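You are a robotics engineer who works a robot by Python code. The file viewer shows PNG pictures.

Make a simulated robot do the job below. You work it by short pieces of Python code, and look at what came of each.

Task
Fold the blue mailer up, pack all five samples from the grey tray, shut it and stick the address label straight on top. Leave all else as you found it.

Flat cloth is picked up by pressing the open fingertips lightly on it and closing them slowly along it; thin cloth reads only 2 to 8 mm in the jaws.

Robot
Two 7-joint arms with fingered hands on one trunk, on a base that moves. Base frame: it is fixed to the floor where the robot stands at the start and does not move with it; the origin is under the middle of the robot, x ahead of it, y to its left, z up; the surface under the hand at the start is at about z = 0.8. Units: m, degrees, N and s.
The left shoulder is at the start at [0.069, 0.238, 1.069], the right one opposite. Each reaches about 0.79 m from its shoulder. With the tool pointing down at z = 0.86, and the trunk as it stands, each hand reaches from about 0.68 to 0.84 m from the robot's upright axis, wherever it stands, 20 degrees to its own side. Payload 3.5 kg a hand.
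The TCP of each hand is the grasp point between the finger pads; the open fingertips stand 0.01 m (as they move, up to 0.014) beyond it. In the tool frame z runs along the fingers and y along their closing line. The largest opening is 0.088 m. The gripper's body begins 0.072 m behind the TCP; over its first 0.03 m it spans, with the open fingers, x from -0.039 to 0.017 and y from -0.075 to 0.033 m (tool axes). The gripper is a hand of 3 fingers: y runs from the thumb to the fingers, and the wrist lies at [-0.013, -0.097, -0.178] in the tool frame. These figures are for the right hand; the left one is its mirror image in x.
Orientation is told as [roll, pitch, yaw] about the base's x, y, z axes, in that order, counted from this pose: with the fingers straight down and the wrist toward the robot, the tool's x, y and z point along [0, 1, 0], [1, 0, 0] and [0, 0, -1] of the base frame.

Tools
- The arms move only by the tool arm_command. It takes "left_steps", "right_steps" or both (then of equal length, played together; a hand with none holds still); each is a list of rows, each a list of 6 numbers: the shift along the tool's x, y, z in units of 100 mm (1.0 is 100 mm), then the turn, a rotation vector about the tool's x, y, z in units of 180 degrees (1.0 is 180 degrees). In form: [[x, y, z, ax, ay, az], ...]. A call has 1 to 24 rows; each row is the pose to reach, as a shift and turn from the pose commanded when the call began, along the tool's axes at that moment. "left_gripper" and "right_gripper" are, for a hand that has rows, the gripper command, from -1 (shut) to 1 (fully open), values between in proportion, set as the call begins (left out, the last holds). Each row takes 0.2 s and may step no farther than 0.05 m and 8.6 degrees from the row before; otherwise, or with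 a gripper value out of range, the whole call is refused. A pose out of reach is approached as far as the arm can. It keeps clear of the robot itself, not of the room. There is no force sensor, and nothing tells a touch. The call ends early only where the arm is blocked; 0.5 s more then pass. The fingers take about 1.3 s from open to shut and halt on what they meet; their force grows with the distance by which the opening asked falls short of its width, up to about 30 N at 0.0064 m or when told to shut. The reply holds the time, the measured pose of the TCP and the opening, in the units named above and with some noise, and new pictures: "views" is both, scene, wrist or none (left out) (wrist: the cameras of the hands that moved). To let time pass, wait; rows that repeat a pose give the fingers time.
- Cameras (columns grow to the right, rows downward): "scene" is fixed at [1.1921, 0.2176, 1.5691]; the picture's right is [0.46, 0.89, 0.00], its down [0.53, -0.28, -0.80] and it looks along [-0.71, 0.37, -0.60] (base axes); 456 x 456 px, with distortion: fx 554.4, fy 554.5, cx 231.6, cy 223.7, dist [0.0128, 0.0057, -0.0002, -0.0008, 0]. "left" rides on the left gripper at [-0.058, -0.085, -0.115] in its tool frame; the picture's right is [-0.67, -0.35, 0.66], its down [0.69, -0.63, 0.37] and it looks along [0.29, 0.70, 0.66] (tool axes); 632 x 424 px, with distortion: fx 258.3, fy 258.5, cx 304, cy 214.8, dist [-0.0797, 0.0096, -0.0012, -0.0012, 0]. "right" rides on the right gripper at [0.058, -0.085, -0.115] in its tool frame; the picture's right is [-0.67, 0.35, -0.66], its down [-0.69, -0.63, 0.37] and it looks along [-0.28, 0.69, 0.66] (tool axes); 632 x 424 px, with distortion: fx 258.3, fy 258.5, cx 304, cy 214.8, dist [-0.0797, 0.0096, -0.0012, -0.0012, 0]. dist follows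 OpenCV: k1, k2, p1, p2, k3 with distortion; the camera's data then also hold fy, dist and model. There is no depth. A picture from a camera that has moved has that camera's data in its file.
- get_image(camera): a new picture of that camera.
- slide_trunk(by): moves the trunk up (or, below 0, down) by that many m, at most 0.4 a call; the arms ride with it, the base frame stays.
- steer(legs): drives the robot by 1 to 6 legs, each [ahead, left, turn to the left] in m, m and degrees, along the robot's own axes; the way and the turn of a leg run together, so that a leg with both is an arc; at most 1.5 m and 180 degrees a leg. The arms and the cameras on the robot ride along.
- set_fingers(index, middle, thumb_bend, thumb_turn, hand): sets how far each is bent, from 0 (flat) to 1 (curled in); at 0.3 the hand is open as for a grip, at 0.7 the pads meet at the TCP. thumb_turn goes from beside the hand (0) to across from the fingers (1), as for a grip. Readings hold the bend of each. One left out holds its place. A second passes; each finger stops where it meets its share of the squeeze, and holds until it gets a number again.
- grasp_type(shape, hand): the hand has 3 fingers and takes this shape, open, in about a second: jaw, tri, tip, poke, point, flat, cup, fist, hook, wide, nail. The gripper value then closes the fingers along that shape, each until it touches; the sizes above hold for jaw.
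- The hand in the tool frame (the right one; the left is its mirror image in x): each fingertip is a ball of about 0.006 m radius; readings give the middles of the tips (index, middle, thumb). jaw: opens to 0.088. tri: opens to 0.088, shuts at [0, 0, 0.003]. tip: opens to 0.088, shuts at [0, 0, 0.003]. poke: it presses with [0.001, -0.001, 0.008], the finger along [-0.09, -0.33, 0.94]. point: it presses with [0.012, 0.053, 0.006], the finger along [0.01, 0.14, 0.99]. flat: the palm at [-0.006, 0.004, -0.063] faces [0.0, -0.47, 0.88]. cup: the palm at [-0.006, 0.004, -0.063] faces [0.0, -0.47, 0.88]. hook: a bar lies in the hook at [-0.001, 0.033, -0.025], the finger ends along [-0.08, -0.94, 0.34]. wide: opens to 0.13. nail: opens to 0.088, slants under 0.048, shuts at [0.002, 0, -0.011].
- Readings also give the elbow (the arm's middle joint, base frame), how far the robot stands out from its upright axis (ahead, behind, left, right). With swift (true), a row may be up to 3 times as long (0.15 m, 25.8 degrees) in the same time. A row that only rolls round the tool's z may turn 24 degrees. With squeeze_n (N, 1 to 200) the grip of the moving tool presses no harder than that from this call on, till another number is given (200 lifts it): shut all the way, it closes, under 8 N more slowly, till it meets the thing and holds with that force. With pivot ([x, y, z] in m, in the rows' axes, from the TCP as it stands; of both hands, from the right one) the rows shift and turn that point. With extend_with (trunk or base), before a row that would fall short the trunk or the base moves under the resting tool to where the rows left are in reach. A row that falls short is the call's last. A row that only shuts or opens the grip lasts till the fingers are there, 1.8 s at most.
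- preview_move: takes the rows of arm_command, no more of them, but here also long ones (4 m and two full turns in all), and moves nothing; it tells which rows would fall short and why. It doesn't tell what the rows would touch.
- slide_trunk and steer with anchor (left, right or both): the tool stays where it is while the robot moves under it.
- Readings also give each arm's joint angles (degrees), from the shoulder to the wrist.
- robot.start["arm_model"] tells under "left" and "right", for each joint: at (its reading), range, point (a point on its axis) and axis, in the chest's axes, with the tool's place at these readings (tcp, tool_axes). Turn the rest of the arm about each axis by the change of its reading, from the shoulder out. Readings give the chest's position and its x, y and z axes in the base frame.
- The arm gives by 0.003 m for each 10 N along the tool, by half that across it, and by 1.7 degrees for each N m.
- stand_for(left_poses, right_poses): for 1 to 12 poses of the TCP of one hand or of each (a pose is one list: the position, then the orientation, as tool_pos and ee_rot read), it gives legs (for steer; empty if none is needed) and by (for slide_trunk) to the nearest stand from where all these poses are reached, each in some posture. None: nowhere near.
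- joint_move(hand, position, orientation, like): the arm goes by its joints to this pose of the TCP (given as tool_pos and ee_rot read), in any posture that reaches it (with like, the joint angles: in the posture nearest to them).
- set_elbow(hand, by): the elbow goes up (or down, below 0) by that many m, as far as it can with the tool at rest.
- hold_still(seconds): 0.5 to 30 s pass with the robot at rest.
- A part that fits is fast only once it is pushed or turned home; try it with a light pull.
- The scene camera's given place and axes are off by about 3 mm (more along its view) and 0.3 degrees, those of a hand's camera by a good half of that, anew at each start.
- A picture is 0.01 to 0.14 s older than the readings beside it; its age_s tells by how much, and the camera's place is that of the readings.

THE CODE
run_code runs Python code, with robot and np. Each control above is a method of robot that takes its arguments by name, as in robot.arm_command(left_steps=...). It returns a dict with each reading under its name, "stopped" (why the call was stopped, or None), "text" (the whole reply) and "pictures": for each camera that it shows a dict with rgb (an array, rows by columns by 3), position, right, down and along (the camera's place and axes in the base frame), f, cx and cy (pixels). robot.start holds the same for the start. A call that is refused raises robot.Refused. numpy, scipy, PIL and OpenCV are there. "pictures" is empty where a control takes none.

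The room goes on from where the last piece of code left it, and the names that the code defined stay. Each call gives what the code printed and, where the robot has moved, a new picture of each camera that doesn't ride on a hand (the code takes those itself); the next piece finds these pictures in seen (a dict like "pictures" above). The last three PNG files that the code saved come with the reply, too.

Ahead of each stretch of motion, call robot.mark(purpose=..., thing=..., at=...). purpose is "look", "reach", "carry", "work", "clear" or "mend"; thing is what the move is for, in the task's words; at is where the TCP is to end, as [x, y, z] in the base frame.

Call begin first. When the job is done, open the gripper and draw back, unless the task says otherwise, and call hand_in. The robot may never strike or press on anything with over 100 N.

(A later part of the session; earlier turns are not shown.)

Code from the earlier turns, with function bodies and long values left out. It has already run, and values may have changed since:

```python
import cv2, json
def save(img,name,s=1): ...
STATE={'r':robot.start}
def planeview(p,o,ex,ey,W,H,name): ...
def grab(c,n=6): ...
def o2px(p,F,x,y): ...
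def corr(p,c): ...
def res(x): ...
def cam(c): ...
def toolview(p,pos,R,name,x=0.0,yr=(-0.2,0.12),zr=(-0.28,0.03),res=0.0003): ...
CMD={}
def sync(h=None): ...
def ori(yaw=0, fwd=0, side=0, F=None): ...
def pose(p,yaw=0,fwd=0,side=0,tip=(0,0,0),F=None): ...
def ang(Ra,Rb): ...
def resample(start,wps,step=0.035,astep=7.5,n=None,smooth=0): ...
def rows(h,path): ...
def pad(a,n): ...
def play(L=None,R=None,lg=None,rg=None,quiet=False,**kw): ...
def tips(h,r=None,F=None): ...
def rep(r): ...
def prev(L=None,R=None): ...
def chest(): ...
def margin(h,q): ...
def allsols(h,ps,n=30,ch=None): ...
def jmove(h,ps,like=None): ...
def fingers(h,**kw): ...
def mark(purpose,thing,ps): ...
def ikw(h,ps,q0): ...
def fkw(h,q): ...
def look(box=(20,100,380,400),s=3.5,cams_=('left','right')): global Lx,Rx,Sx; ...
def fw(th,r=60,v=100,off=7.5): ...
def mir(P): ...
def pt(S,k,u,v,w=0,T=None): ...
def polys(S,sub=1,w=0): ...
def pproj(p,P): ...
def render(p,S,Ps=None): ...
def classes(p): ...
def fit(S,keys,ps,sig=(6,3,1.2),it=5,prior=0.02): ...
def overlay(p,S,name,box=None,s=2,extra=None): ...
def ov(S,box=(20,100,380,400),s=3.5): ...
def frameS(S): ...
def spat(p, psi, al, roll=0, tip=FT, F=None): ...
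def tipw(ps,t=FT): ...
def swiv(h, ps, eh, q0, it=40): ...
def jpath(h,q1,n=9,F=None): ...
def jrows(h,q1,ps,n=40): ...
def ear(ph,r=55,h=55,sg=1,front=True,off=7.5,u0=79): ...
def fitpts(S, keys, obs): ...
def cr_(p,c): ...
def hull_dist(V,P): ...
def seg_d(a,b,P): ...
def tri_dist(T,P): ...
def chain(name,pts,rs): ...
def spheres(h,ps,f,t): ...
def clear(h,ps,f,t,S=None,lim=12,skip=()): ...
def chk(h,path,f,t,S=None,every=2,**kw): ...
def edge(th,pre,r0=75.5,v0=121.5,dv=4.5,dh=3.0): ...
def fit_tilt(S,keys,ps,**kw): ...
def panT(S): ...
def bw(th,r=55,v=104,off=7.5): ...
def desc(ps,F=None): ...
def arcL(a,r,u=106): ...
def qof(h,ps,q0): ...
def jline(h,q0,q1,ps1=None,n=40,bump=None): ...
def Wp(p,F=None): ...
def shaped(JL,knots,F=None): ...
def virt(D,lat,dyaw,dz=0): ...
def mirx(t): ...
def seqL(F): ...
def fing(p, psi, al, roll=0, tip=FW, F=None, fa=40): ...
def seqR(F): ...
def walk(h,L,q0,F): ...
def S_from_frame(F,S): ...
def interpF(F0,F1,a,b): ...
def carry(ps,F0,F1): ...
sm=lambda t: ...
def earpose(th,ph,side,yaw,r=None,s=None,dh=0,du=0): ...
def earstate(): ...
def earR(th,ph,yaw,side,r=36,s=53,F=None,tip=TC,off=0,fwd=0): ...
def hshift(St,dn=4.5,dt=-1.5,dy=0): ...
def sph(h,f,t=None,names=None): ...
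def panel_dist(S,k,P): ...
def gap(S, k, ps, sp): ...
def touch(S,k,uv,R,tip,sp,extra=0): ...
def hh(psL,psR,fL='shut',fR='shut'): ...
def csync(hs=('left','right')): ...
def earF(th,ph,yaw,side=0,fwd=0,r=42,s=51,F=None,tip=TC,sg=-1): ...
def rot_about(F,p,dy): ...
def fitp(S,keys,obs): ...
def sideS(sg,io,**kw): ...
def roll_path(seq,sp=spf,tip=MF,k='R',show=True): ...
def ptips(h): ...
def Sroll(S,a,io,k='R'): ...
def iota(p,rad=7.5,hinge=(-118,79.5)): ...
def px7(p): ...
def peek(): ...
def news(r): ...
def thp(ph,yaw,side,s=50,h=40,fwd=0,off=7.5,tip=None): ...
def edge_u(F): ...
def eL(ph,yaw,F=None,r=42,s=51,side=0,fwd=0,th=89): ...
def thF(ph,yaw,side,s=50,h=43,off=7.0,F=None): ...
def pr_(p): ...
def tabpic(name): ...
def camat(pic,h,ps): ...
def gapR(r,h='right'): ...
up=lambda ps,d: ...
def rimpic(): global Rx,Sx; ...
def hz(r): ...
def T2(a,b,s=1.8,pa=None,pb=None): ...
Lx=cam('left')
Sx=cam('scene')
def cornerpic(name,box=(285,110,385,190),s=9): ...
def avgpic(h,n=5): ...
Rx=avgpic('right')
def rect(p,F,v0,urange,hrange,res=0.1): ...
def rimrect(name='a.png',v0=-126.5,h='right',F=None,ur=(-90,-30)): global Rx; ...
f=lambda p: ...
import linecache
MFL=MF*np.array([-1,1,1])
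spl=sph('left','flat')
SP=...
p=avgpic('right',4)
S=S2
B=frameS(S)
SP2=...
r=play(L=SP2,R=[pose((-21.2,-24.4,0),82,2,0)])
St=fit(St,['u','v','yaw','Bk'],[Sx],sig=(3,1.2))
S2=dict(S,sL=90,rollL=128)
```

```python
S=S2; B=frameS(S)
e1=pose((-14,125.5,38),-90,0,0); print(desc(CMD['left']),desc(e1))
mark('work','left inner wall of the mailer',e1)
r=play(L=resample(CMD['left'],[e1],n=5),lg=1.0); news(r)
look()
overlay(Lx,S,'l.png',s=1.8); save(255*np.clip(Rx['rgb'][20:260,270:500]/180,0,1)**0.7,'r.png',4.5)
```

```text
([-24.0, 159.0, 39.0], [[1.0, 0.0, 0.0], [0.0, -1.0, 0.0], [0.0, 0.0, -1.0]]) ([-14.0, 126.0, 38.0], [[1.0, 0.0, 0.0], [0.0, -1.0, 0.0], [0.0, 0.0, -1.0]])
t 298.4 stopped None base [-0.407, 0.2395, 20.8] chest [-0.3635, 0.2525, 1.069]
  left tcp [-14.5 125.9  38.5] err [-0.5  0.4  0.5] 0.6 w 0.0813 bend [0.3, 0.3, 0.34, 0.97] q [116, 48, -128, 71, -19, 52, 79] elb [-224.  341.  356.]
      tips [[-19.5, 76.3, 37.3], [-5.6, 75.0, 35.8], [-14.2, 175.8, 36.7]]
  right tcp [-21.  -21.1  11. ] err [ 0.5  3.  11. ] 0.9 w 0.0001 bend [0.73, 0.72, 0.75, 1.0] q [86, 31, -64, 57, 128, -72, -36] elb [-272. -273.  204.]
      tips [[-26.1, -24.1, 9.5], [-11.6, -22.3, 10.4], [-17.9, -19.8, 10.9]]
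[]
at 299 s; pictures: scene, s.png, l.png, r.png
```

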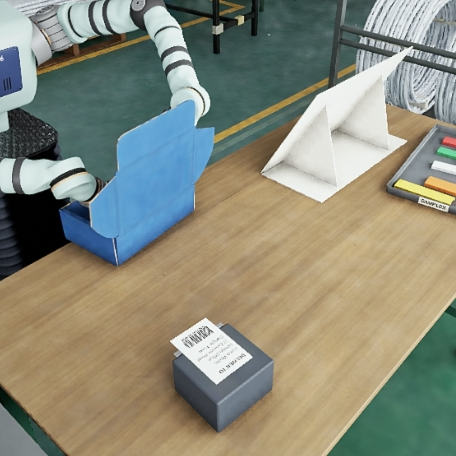

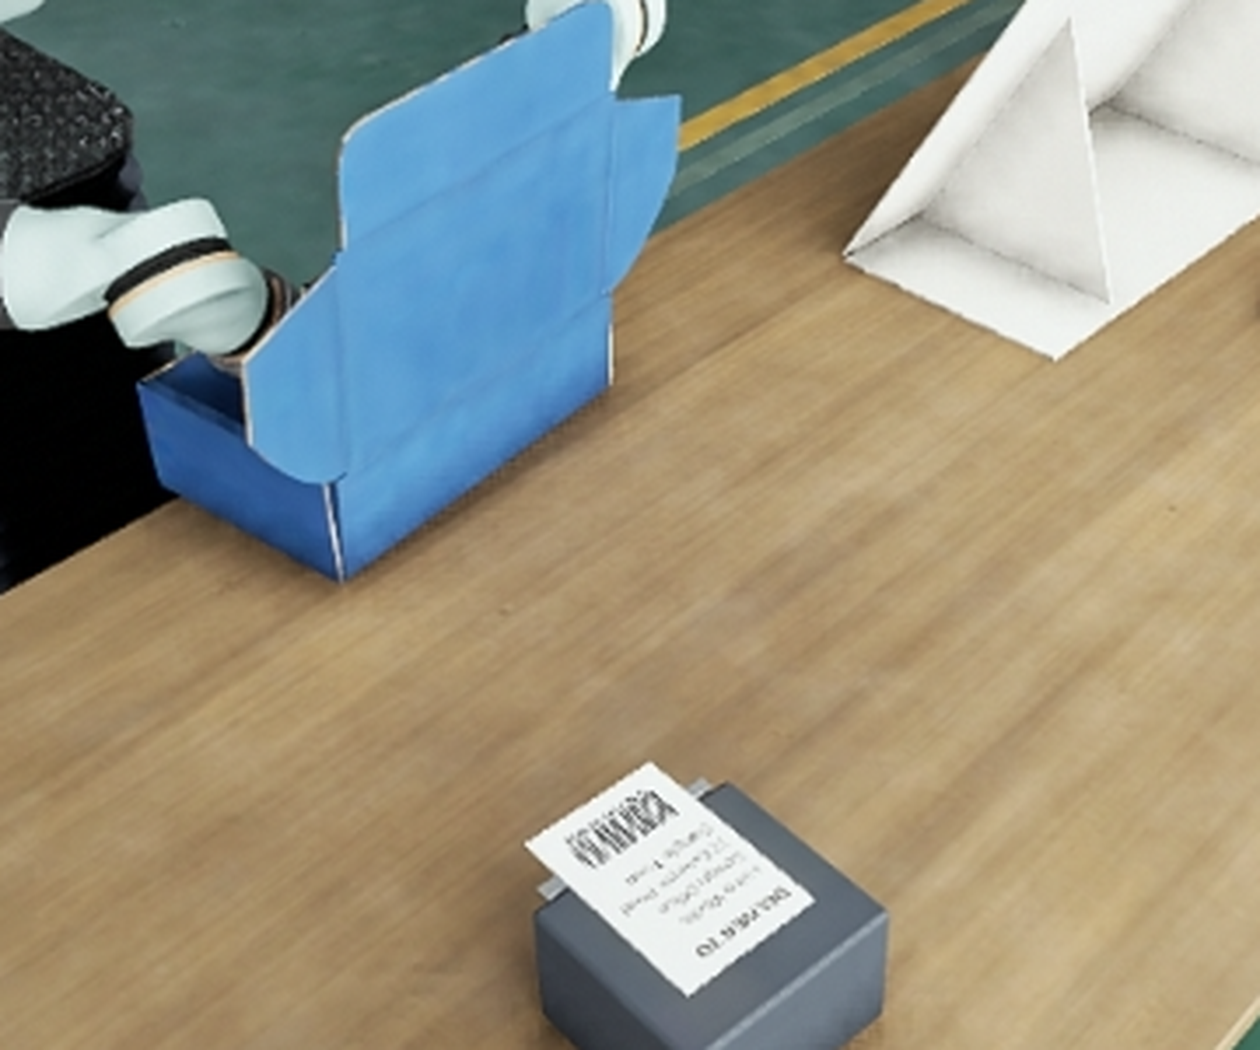

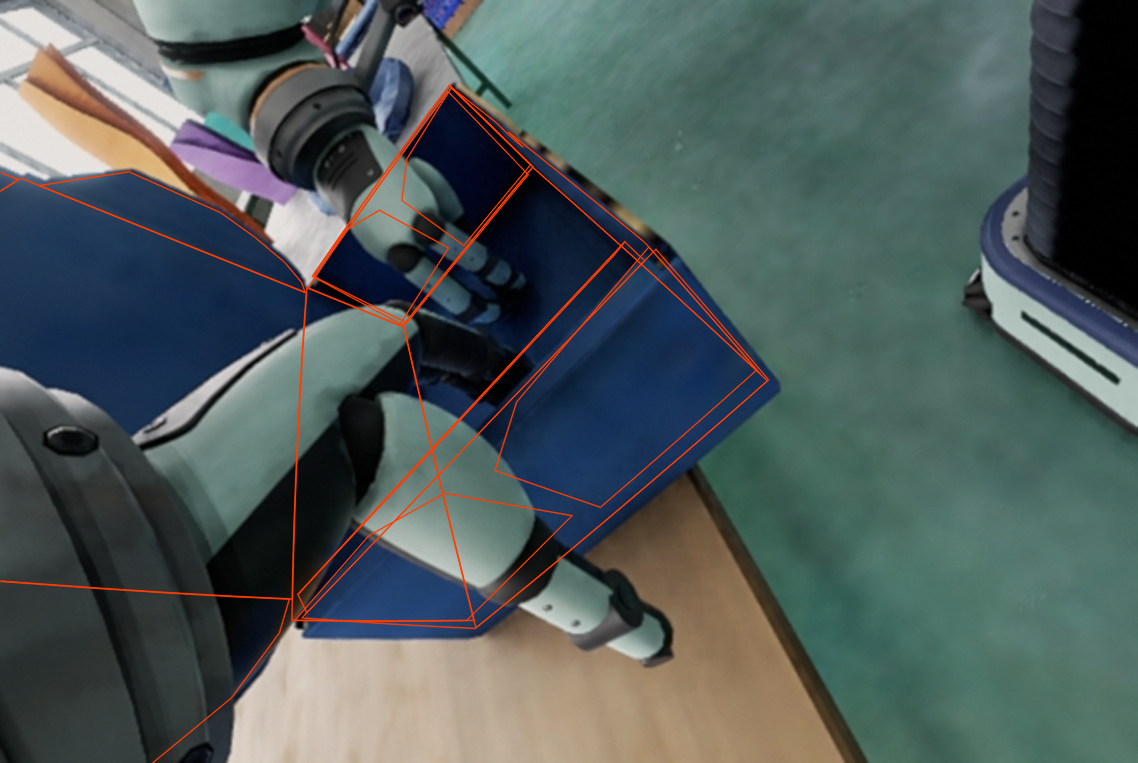

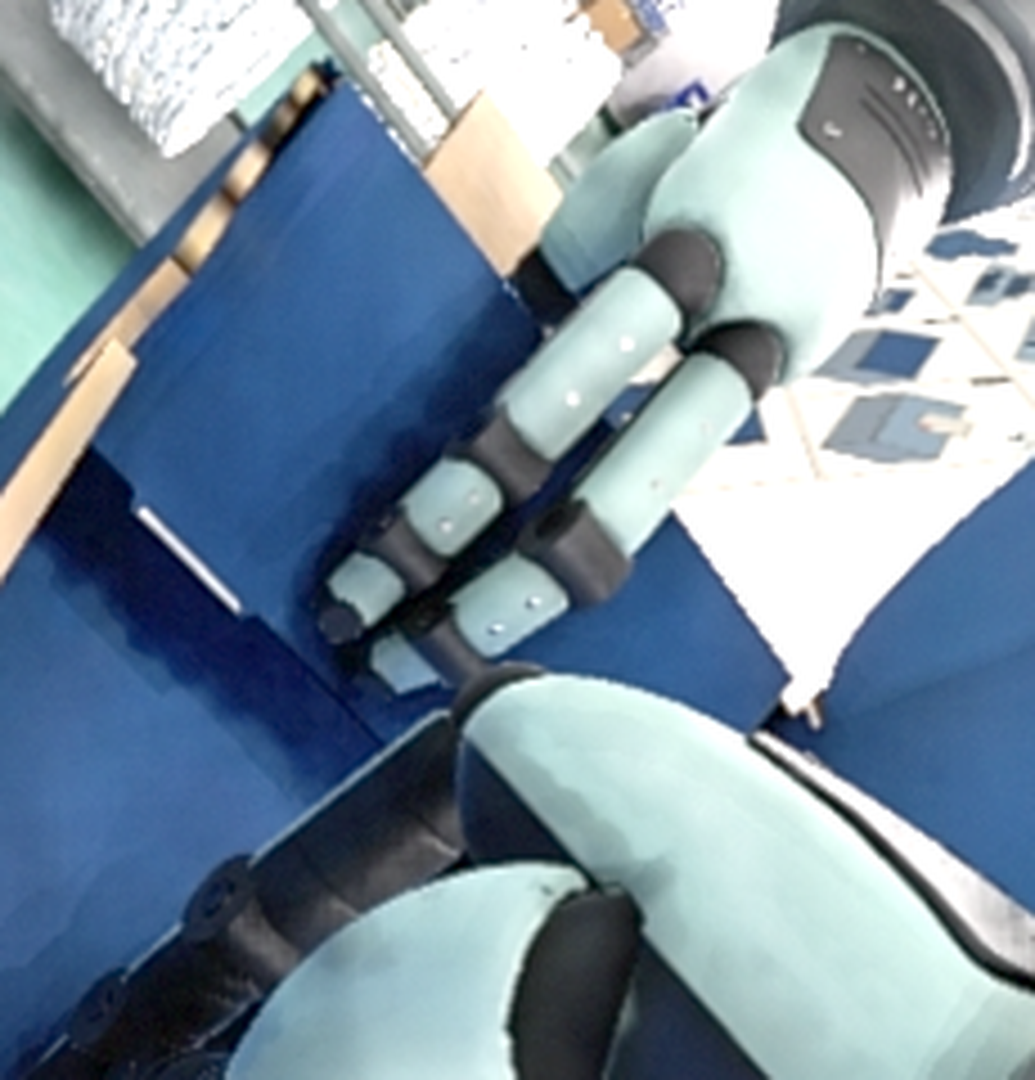

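```python
e2=pose((-14,126,20),-90,0,0)
mark('work','left inner wall of the mailer (press out against the ears)',e2)
r=play(L=[e1]+resample(e1,[e2],n=7)+[e2],lg=-1.0,squeeze_n=200); news(r); print(gapR(r,'left'),r['left_fingertips'])
look()
overlay(Lx,S,'l.png',s=1.8); save(255*np.clip(Rx['rgb'][20:260,270:500]/180,0,1)**0.7,'r.png',4.5)
```

```text
t 304.3 stopped None base [-0.407, 0.2395, 20.8] chest [-0.3636, 0.2525, 1.069]
  left tcp [-14.5 126.   20.6] err [-0.5 -0.   0.6] 0.6 w 0.0541 bend [0.35, 0.34, 0.64, 1.0] q [114, 48, -127, 70, -18, 51, 78] elb [-222.  340.  344.]
      tips [[-20.7, 84.3, 16.7], [-5.6, 80.1, 17.0], [-14.9, 135.8, 19.1]]
  right tcp [-21.  -21.1  11. ] err [ 0.5  3.  11. ] 0.9 w 0.0001 bend [0.73, 0.72, 0.75, 1.0] q [86, 31, -64, 57, 128, -72, -36] elb [-272. -273.  204.]
      tips [[-26.1, -24.1, 9.5], [-11.6, -22.3, 10.4], [-17.9, -19.8, 10.9]]
[]
53.5 [[-0.0061, 0.0416, 0.0043], [0.009, 0.0458, 0.0041], [-0.0004, -0.0098, 0.0014]]
at 305 s; pictures: scene, s.png, l.png, r.png
```

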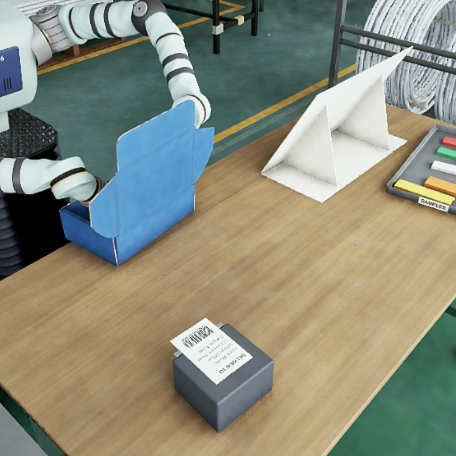

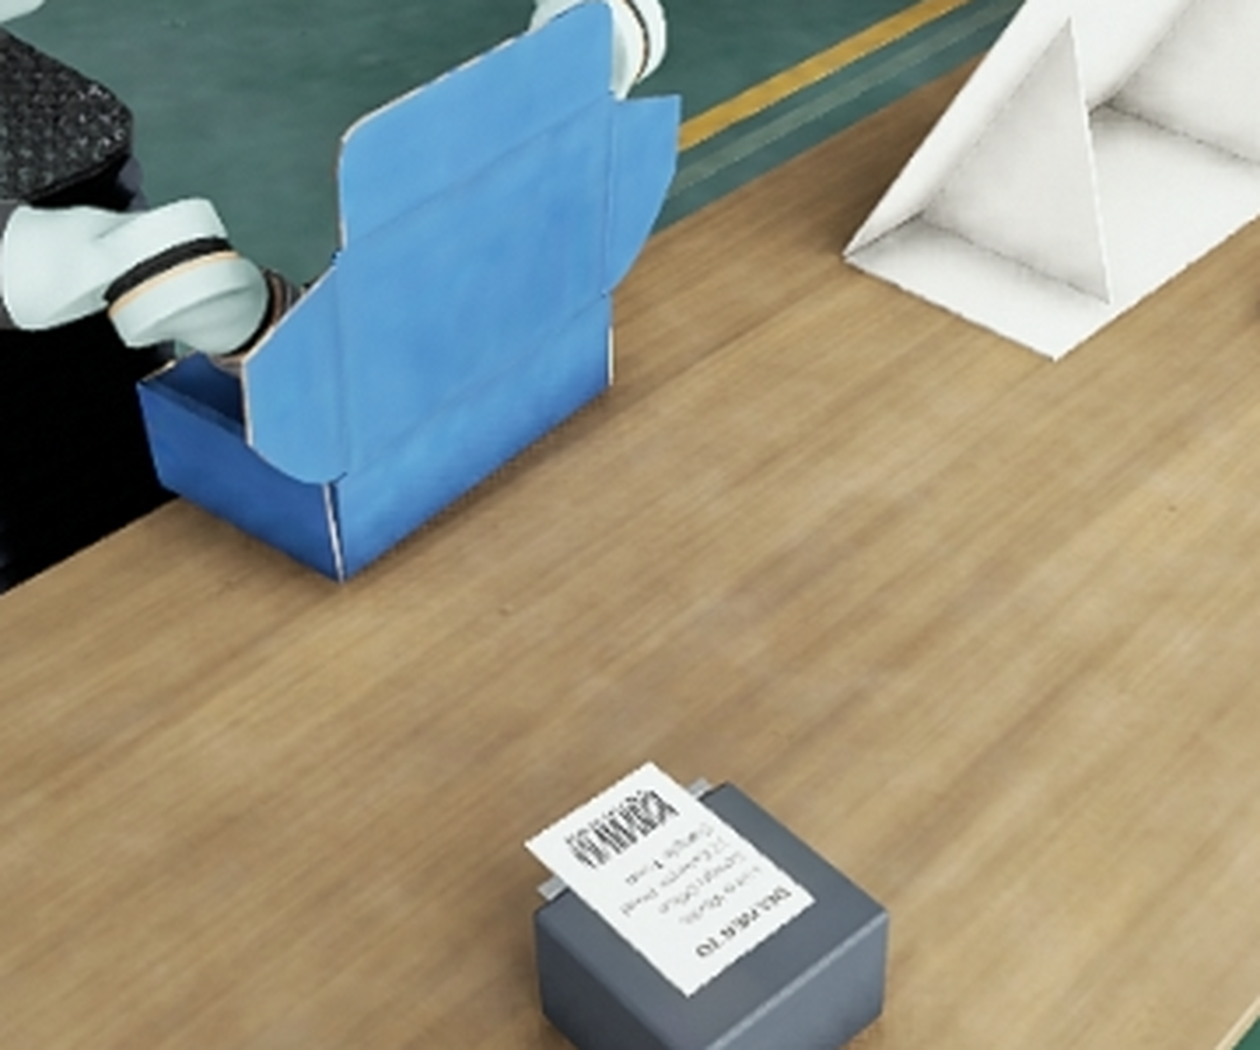

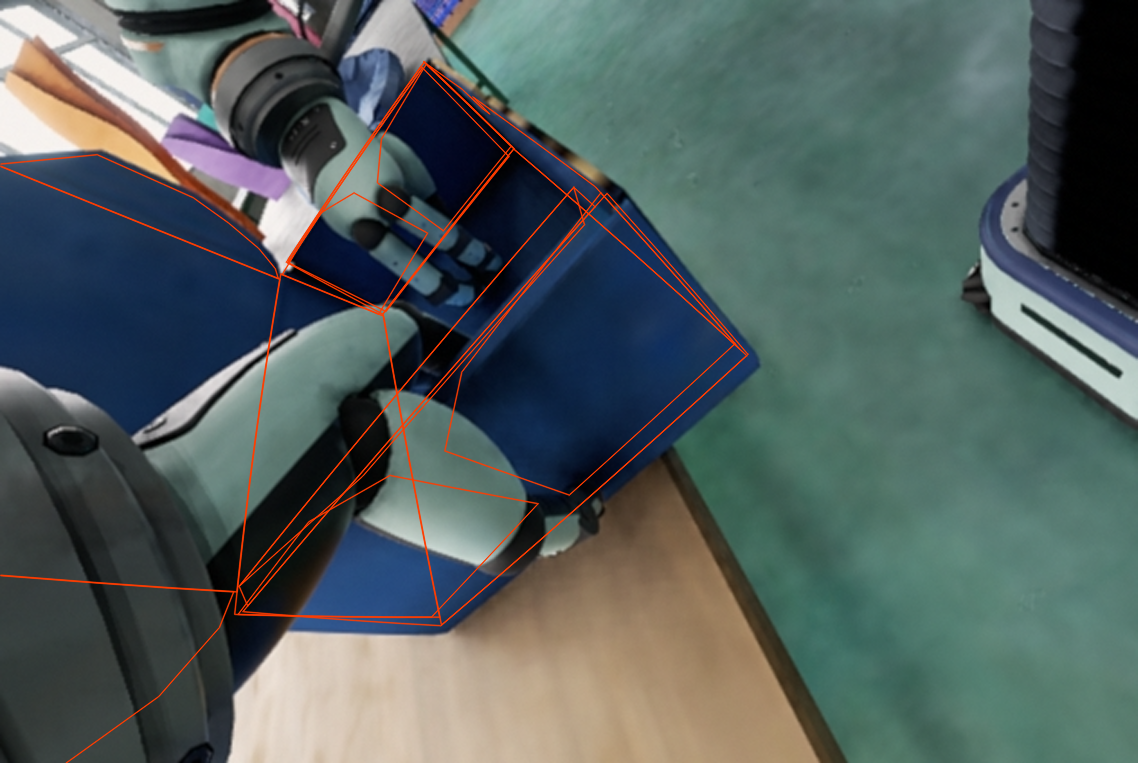

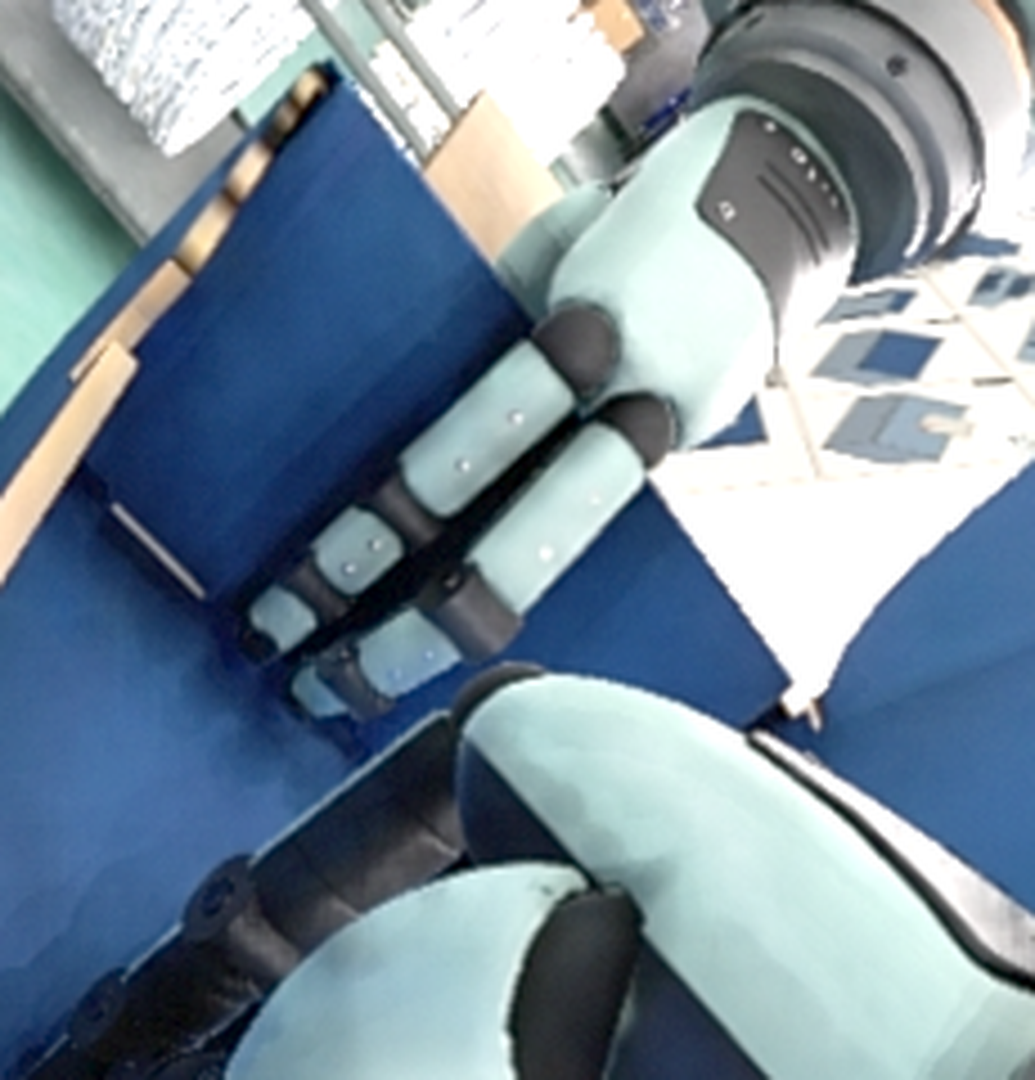

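```python
print((B.l(ptips('left'))*1000).round(1))
p=cam('right'); save(255*np.clip(p['rgb'][20:260,270:500]/180,0,1)**0.7,'r.png',4.5)
print(STATE['r']['text'])
```

```text
[[-19.3  96.8  15. ]
 [ -5.   91.8  17. ]
 [-15.5 130.8  20. ]]
time: 304.3
left_tool_pos: [0.1171, 0.5852, 0.8206]
left_ee_rot: [-0.1, -0.6, -63.2]
left_grip_width: 0.0541
left_shape: jaw
left_bend: [0.35, 0.34, 0.64, 1.0]
left_fingertips: [[-0.0061, 0.0416, 0.0043], [0.009, 0.0458, 0.0041], [-0.0004, -0.0098, 0.0014]]
left_joint angles: [113.9, 47.5, -126.9, 69.6, -18.5, 51.3, 78.0]
left_elbow: [-0.1646, 0.6826, 1.1438]
right_tool_pos: [0.1779, 0.4511, 0.811]
right_ee_rot: [-0.1, -2.9, 109.1]
right_grip_width: 0.0001
right_shape: jaw
right_bend: [0.73, 0.72, 0.75, 1.0]
right_fingertips: [[0.0047, -0.0037, 0.0013], [-0.0095, 0.0001, 0.0006], [-0.0029, 0.0017, 0.0002]]
right_joint angles: [85.8, 31.4, -63.5, 57.1, 128.0, -72.1, -35.6]
right_elbow: [0.068, 0.1124, 1.0045]
left joints allow a turn about the tool's z of: [40.0, -50.0]
trunk travel left (down, up): [-0.152, 0.302]
robot x, y, heading: [-0.407, 0.2395, 20.8]
stands out: [0.688, 0.265, 0.406, 0.355]
chest position: [-0.3636, 0.2525, 1.069]
chest axes: [[0.9054, 0.3489, -0.242], [-0.3597, 0.9331, -0.0003], [0.2257, 0.0873, 0.9703]]
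at 306 s; pictures: scene, r.png
```

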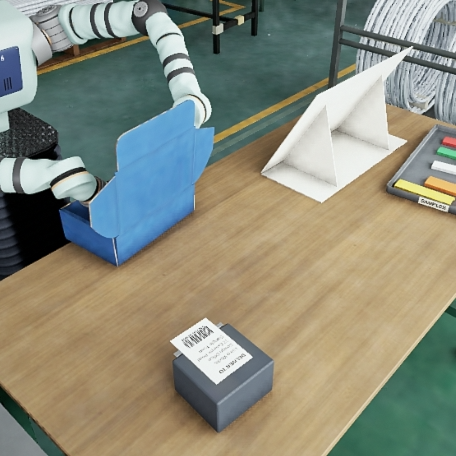

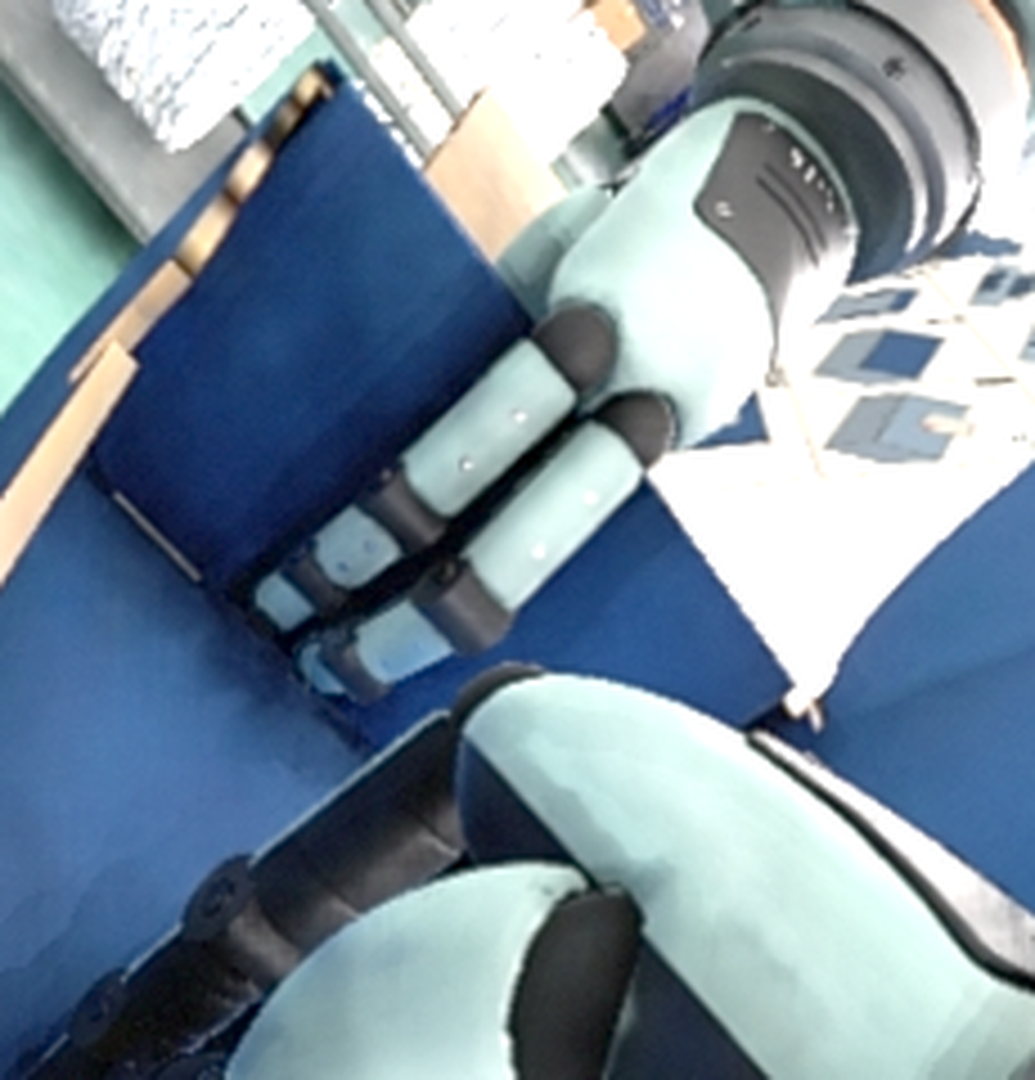

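```python
r=play(L=[e2]*4,lg=-1.0,squeeze_n=200); news(r); print(gapR(r,'left'),r['left_fingertips'])
look()
overlay(Lx,S,'l.png',s=1.8); save(255*np.clip(Rx['rgb'][20:260,270:500]/180,0,1)**0.7,'r.png',4.5)
print((B.l(ptips('left'))*1000).round(1))
```

```text
t 307.2 stopped None base [-0.407, 0.2395, 20.8] chest [-0.366, 0.2534, 1.0683]
  left tcp [-14.2 132.3  20.3] err [-0.2  6.3  0.3] 0.1 w 0.0151 bend [0.6, 0.57, 0.73, 1.0] q [114, 48, -127, 69, -19, 52, 78] elb [-223.  340.  345.]
      tips [[-19.6, 114.4, 18.6], [-5.6, 110.1, 18.8], [-15.3, 129.8, 20.3]]
  right tcp [-20.1 -23.4  10.1] err [ 1.4  0.7 10.1] 0.6 w 0.0001 bend [0.73, 0.73, 0.75, 1.0] q [86, 32, -64, 57, 128, -72, -36] elb [-273. -271.  207.]
      tips [[-25.3, -26.3, 8.6], [-9.8, -25.9, 9.3], [-17.0, -22.1, 10.0]]
[]
17.5 [[-0.0055, 0.0179, 0.0017], [0.0085, 0.0222, 0.0015], [-0.0011, 0.0025, 0.0]]
[[-19.2 108.   18. ]
 [ -5.4 104.3  19. ]
 [-15.6 124.1  20. ]]
at 307 s; pictures: scene, s.png, l.png, r.png
```

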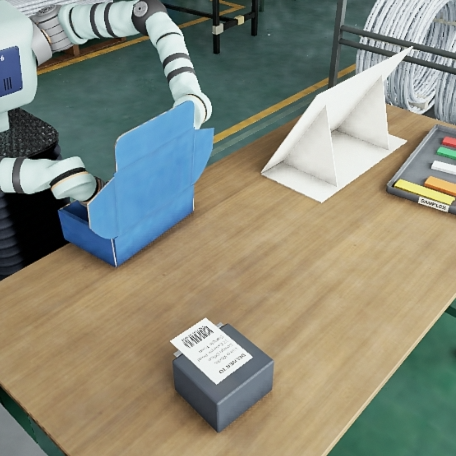

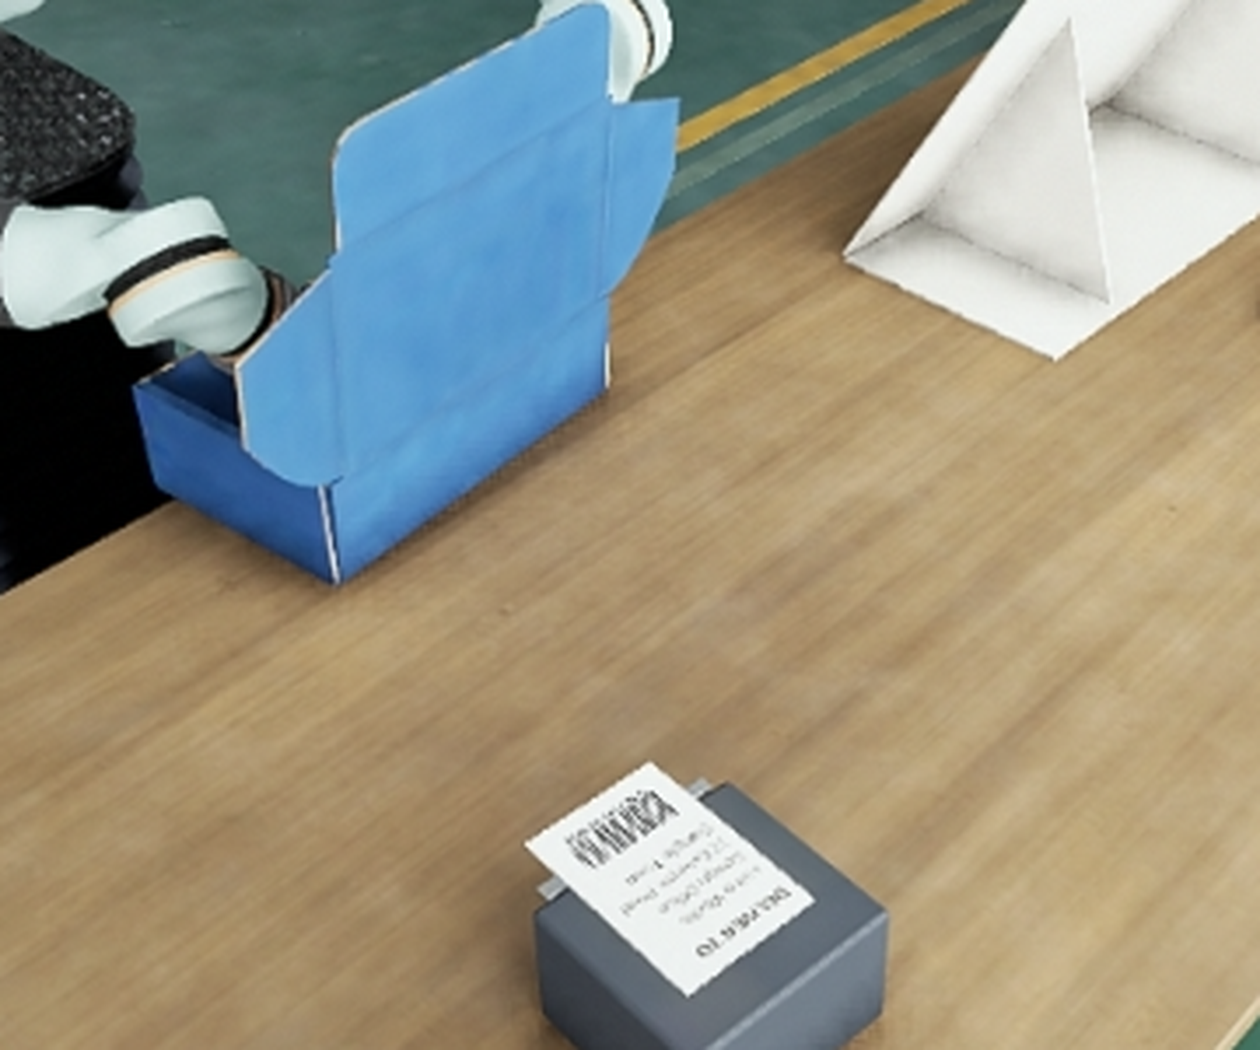

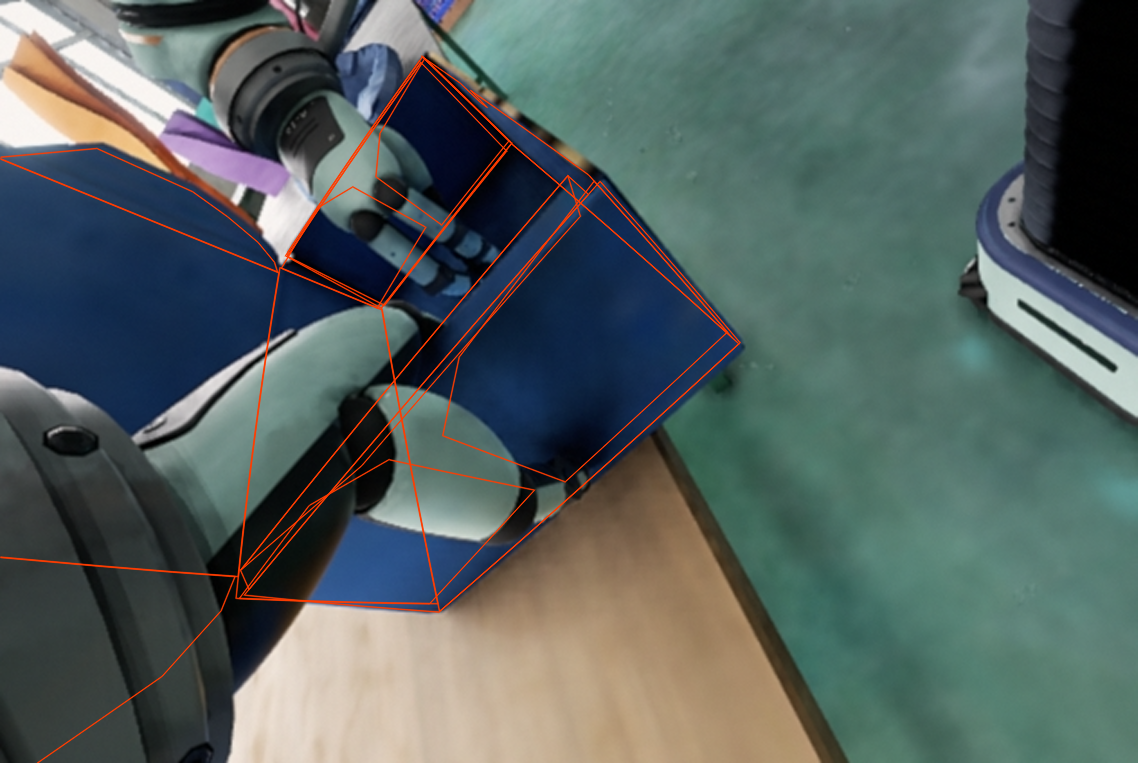

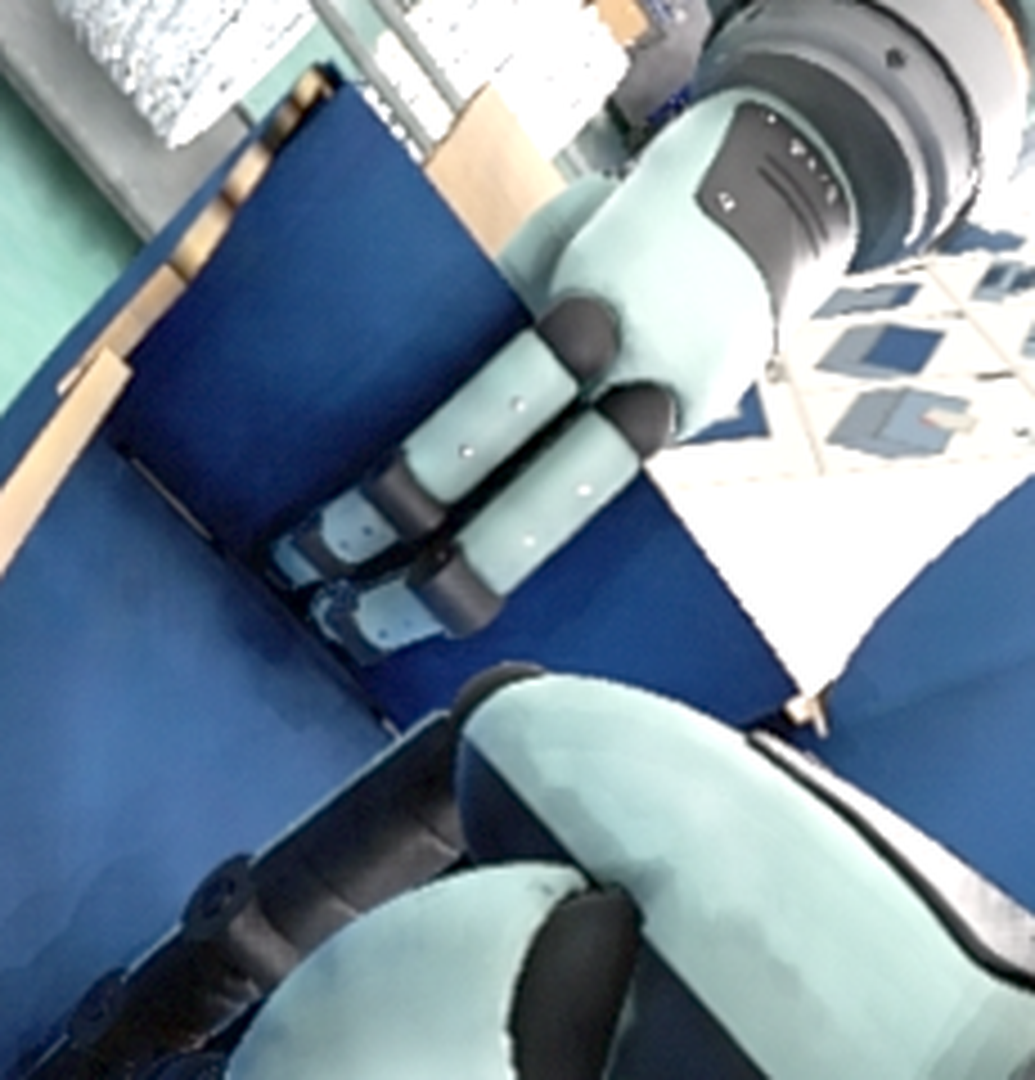

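```python
PCL=(0,0.011,0.001)
e3=pose((-14,121,19),-90,-6,0,tip=PCL); print(desc(e3))
mark('work','left inner wall of the mailer (press tabs home)',up(e3,-8))
r=play(L=resample(e2,[e3],n=3),quiet=True); news(r); print(gapR(r,'left'),r['left_fingertips'])
def tabL():
    p=avgpic('right',3); return 255*np.clip(p['rgb'][100:200,280:380]/150,0,1)**0.6
a=tabL()
r=play(L=resample(e3,[up(e3,-23)],n=6),lg=-1,squeeze_n=20); news(r); print(gapR(r,'left'),r['left_fingertips'])
b=tabL(); save(np.hstack([a,b]),'r.png',7)
Lx=avgpic('left',3); 
def rimrectL(v0=126.5):
    p=avgpic('left',4); im=rect(p,B,v0,(-90,-30),(68,94),0.05)
    im=(255*np.clip(im/200,0,1)**0.7).astype(np.uint8).copy()
    for hh_ in range(68,94,1):
        y=int((94-hh_)/0.05); cv2.line(im,(0,y),(15 if hh_%5 else 40,y),(255,255,0),1)
        if hh_%5==0: cv2.putText(im,str(hh_),(42,y+5),0,0.5,(255,255,0))
    print('cam',(B.l(np.array(p['position']))*1000).round(1)); return im
save(rimrectL(),'a.png')
```

```text
([-14.0, 132.0, 21.0], [[1.0, 0.0, 0.0], [0.0, -0.99, -0.1], [-0.0, 0.1, -0.99]])
[]
16.7 [[-0.0042, 0.0198, 0.0017], [0.0085, 0.0222, 0.0015], [0.0, 0.0043, -0.0006]]
t 309.9 stopped None base [-0.4069, 0.2396, 20.8] chest [-0.3682, 0.2503, 1.0707]
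  left tcp [-14.3 133.   13. ] err [-0.3  1.1 14.9] 0.8 w 0.0146 bend [0.59, 0.54, 0.71, 1.0] q [114, 45, -127, 68, -25, 52, 84] elb [-221.  329.  344.]
      tips [[-18.0, 113.8, 8.8], [-5.3, 109.6, 10.0], [-15.2, 130.9, 11.8]]
  right tcp [-20.5 -23.6  10.1] err [ 1.   0.5 10.1] 0.9 w 0.0001 bend [0.73, 0.73, 0.75, 1.0] q [86, 31, -63, 55, 128, -72, -37] elb [-274. -265.  206.]
      tips [[-25.6, -26.6, 8.6], [-10.2, -26.1, 9.3], [-17.4, -22.3, 10.0]]
[]
19.4 [[-0.0038, 0.0194, 0.0024], [0.0089, 0.0236, 0.0009], [-0.0009, 0.0021, 0.001]]
cam [-71.8 203.1 132.7]
at 310 s; pictures: scene, r.png, a.png
```

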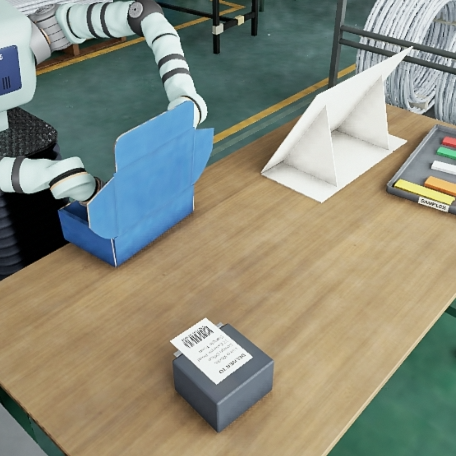

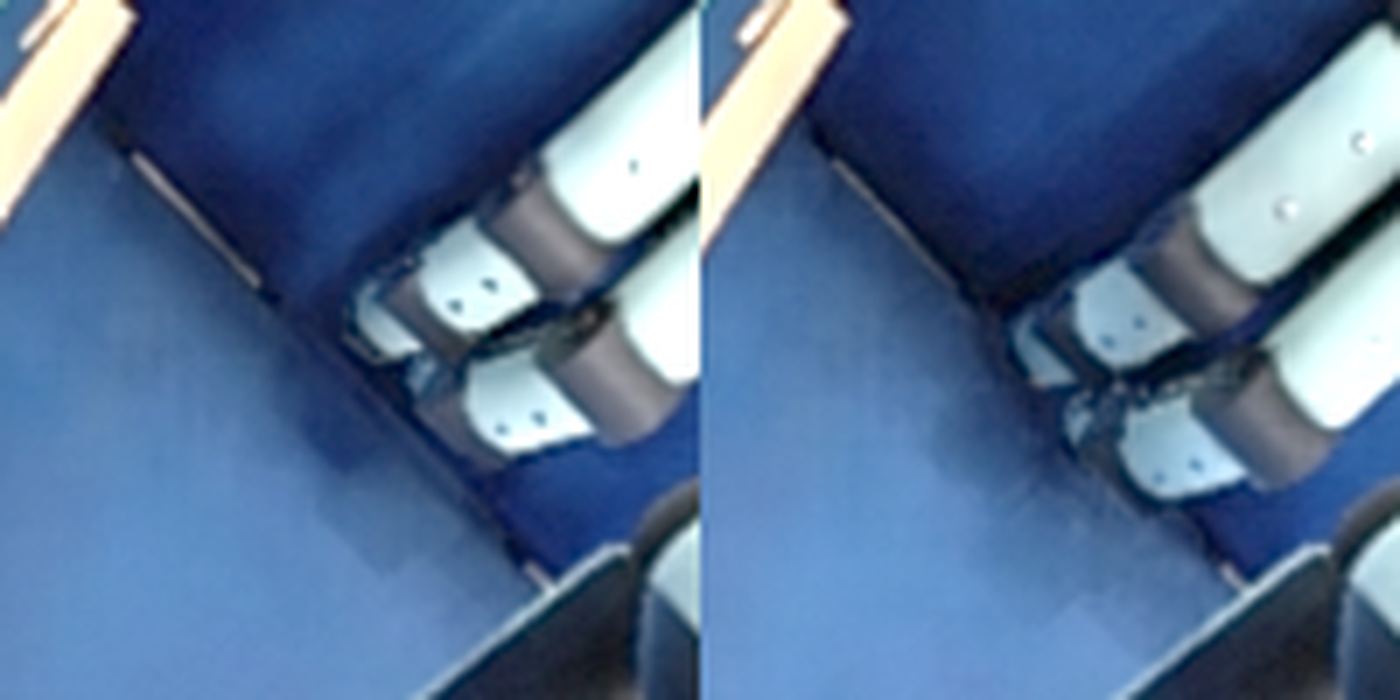

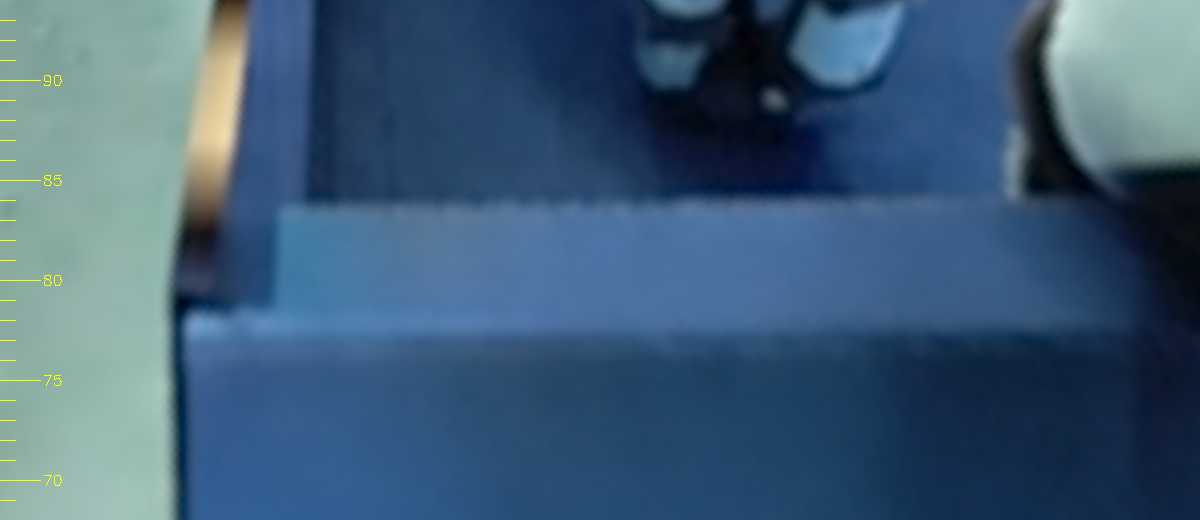

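```python
mark('work','left inner wall of the mailer (check that the tabs hold)',up(e3,-4))
r=play(L=[up(e3,-17),up(e3,-12)],lg=-1,squeeze_n=3,quiet=True); news(r); print(gapR(r,'left'),r['left_fingertips'])
a=tabL()
r=play(L=resample(CMD['left'],[up(e3,-4)],n=2),quiet=True); news(r); print(gapR(r,'left'),r['left_fingertips'])
b=tabL(); save(np.hstack([a,b]),'r.png',7); save(rimrectL(),'a.png'); rep(r)
```

```text
[]
22.6 [[-0.0037, 0.0205, 0.0038], [0.0085, 0.0264, 0.0016], [0.0003, 0.0008, 0.0025]]
[]
26.1 [[-0.0046, 0.0248, 0.0029], [0.0094, 0.0289, 0.003], [0.0003, 0.0008, 0.0025]]
cam [-70.9 202.7 138.5]
t 311.5 stopped None base [-0.407, 0.2395, 20.8] chest [-0.3643, 0.2506, 1.0689]
  left tcp [-13.1 132.4  15.9] err [ 0.9  0.5 -1.2] 0.3 w 0.0141 bend [0.53, 0.49, 0.33, 1.0] q [115, 46, -128, 69, -26, 52, 85] elb [-222.  328.  348.]
      tips [[-17.7, 108.0, 10.6], [-3.7, 103.9, 10.0], [-12.8, 131.8, 13.3]]
  right tcp [-20.1 -23.4  10.1] err [ 1.4  0.7 10.1] 0.7 w 0.0001 bend [0.73, 0.73, 0.75, 1.0] q [86, 31, -64, 57, 128, -72, -36] elb [-274. -272.  204.]
      tips [[-25.3, -26.4, 8.6], [-9.9, -25.9, 9.3], [-17.0, -22.2, 10.0]]
at 314 s; pictures: scene, r.png, a.png
```

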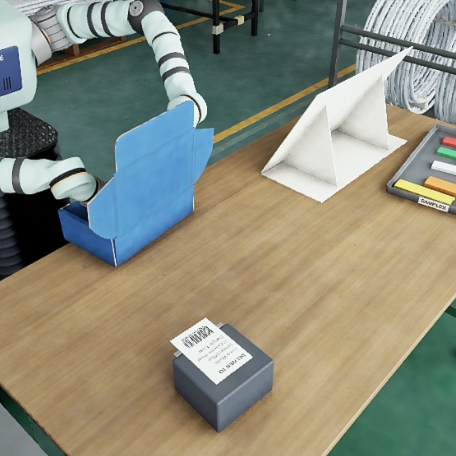

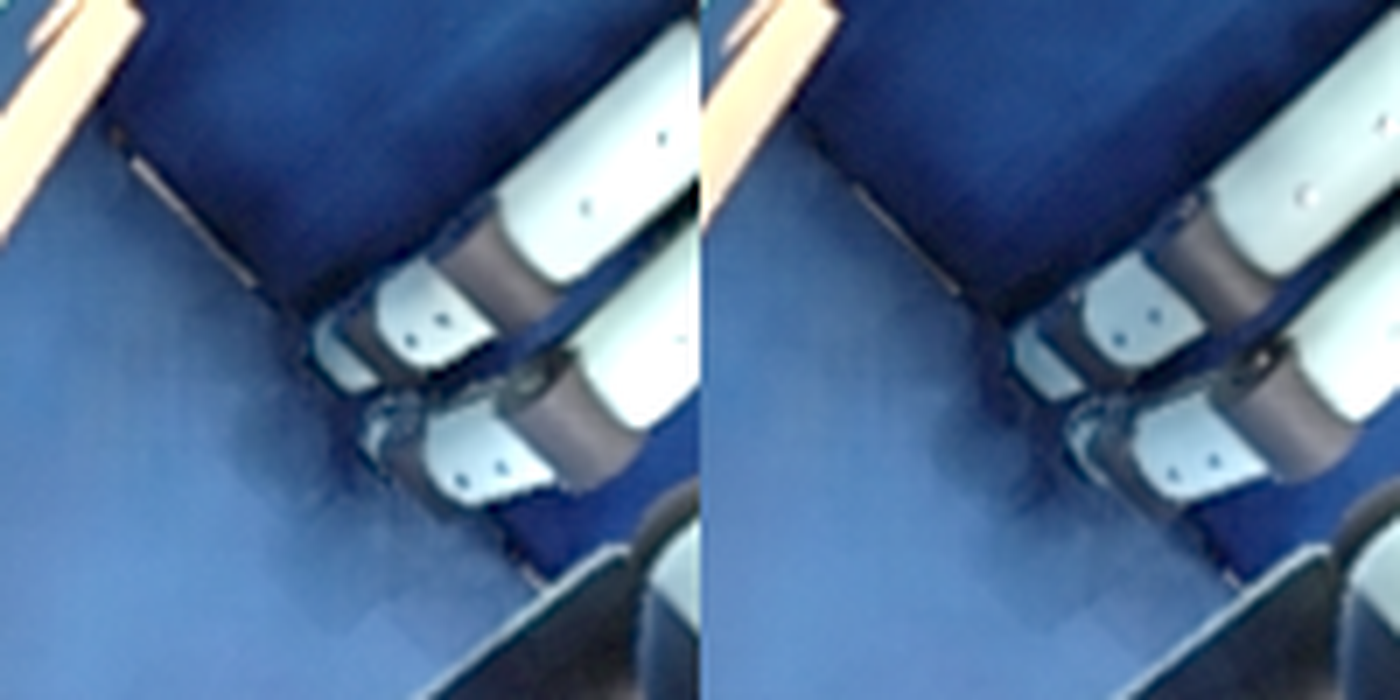

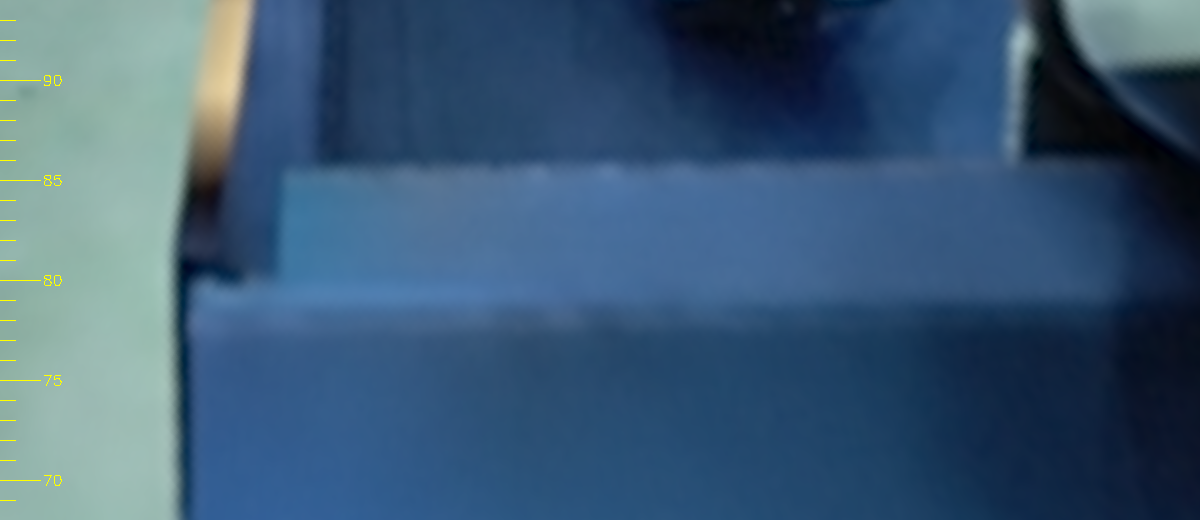

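```python
print((B.l(ptips('left'))*1000).round(1))
c=tabL(); save(np.hstack([b,c]),'r.png',7)
Rx=avgpic('right',5)
im=rect(Rx,B,116.5,(-85,80),(-15,40),0.125); im=(255*np.clip(im/150,0,1)**0.6).astype(np.uint8).copy()
for hh_ in range(-15,40,1):
    y=int((40-hh_)/0.125); cv2.line(im,(0,y),(15 if hh_%5 else 40,y),(255,255,0),1)
    if hh_%5==0: cv2.putText(im,str(hh_),(42,y+5),0,0.5,(255,255,0))
save(im,'a.png'); print((B.l(np.array(Rx['position']))*1000).round(1)); print((B.l(ptips('left'))*1000).round(1))
```

```text
[[-19.2 108.   12. ]
 [ -5.8 103.4  11. ]
 [-14.2 131.2  15. ]]
[ -90.9 -106.6  125. ]
[[-19.2 108.   12. ]
 [ -5.8 103.4  11. ]
 [-14.2 131.2  15. ]]
at 320 s; pictures: scene, r.png, a.png
```

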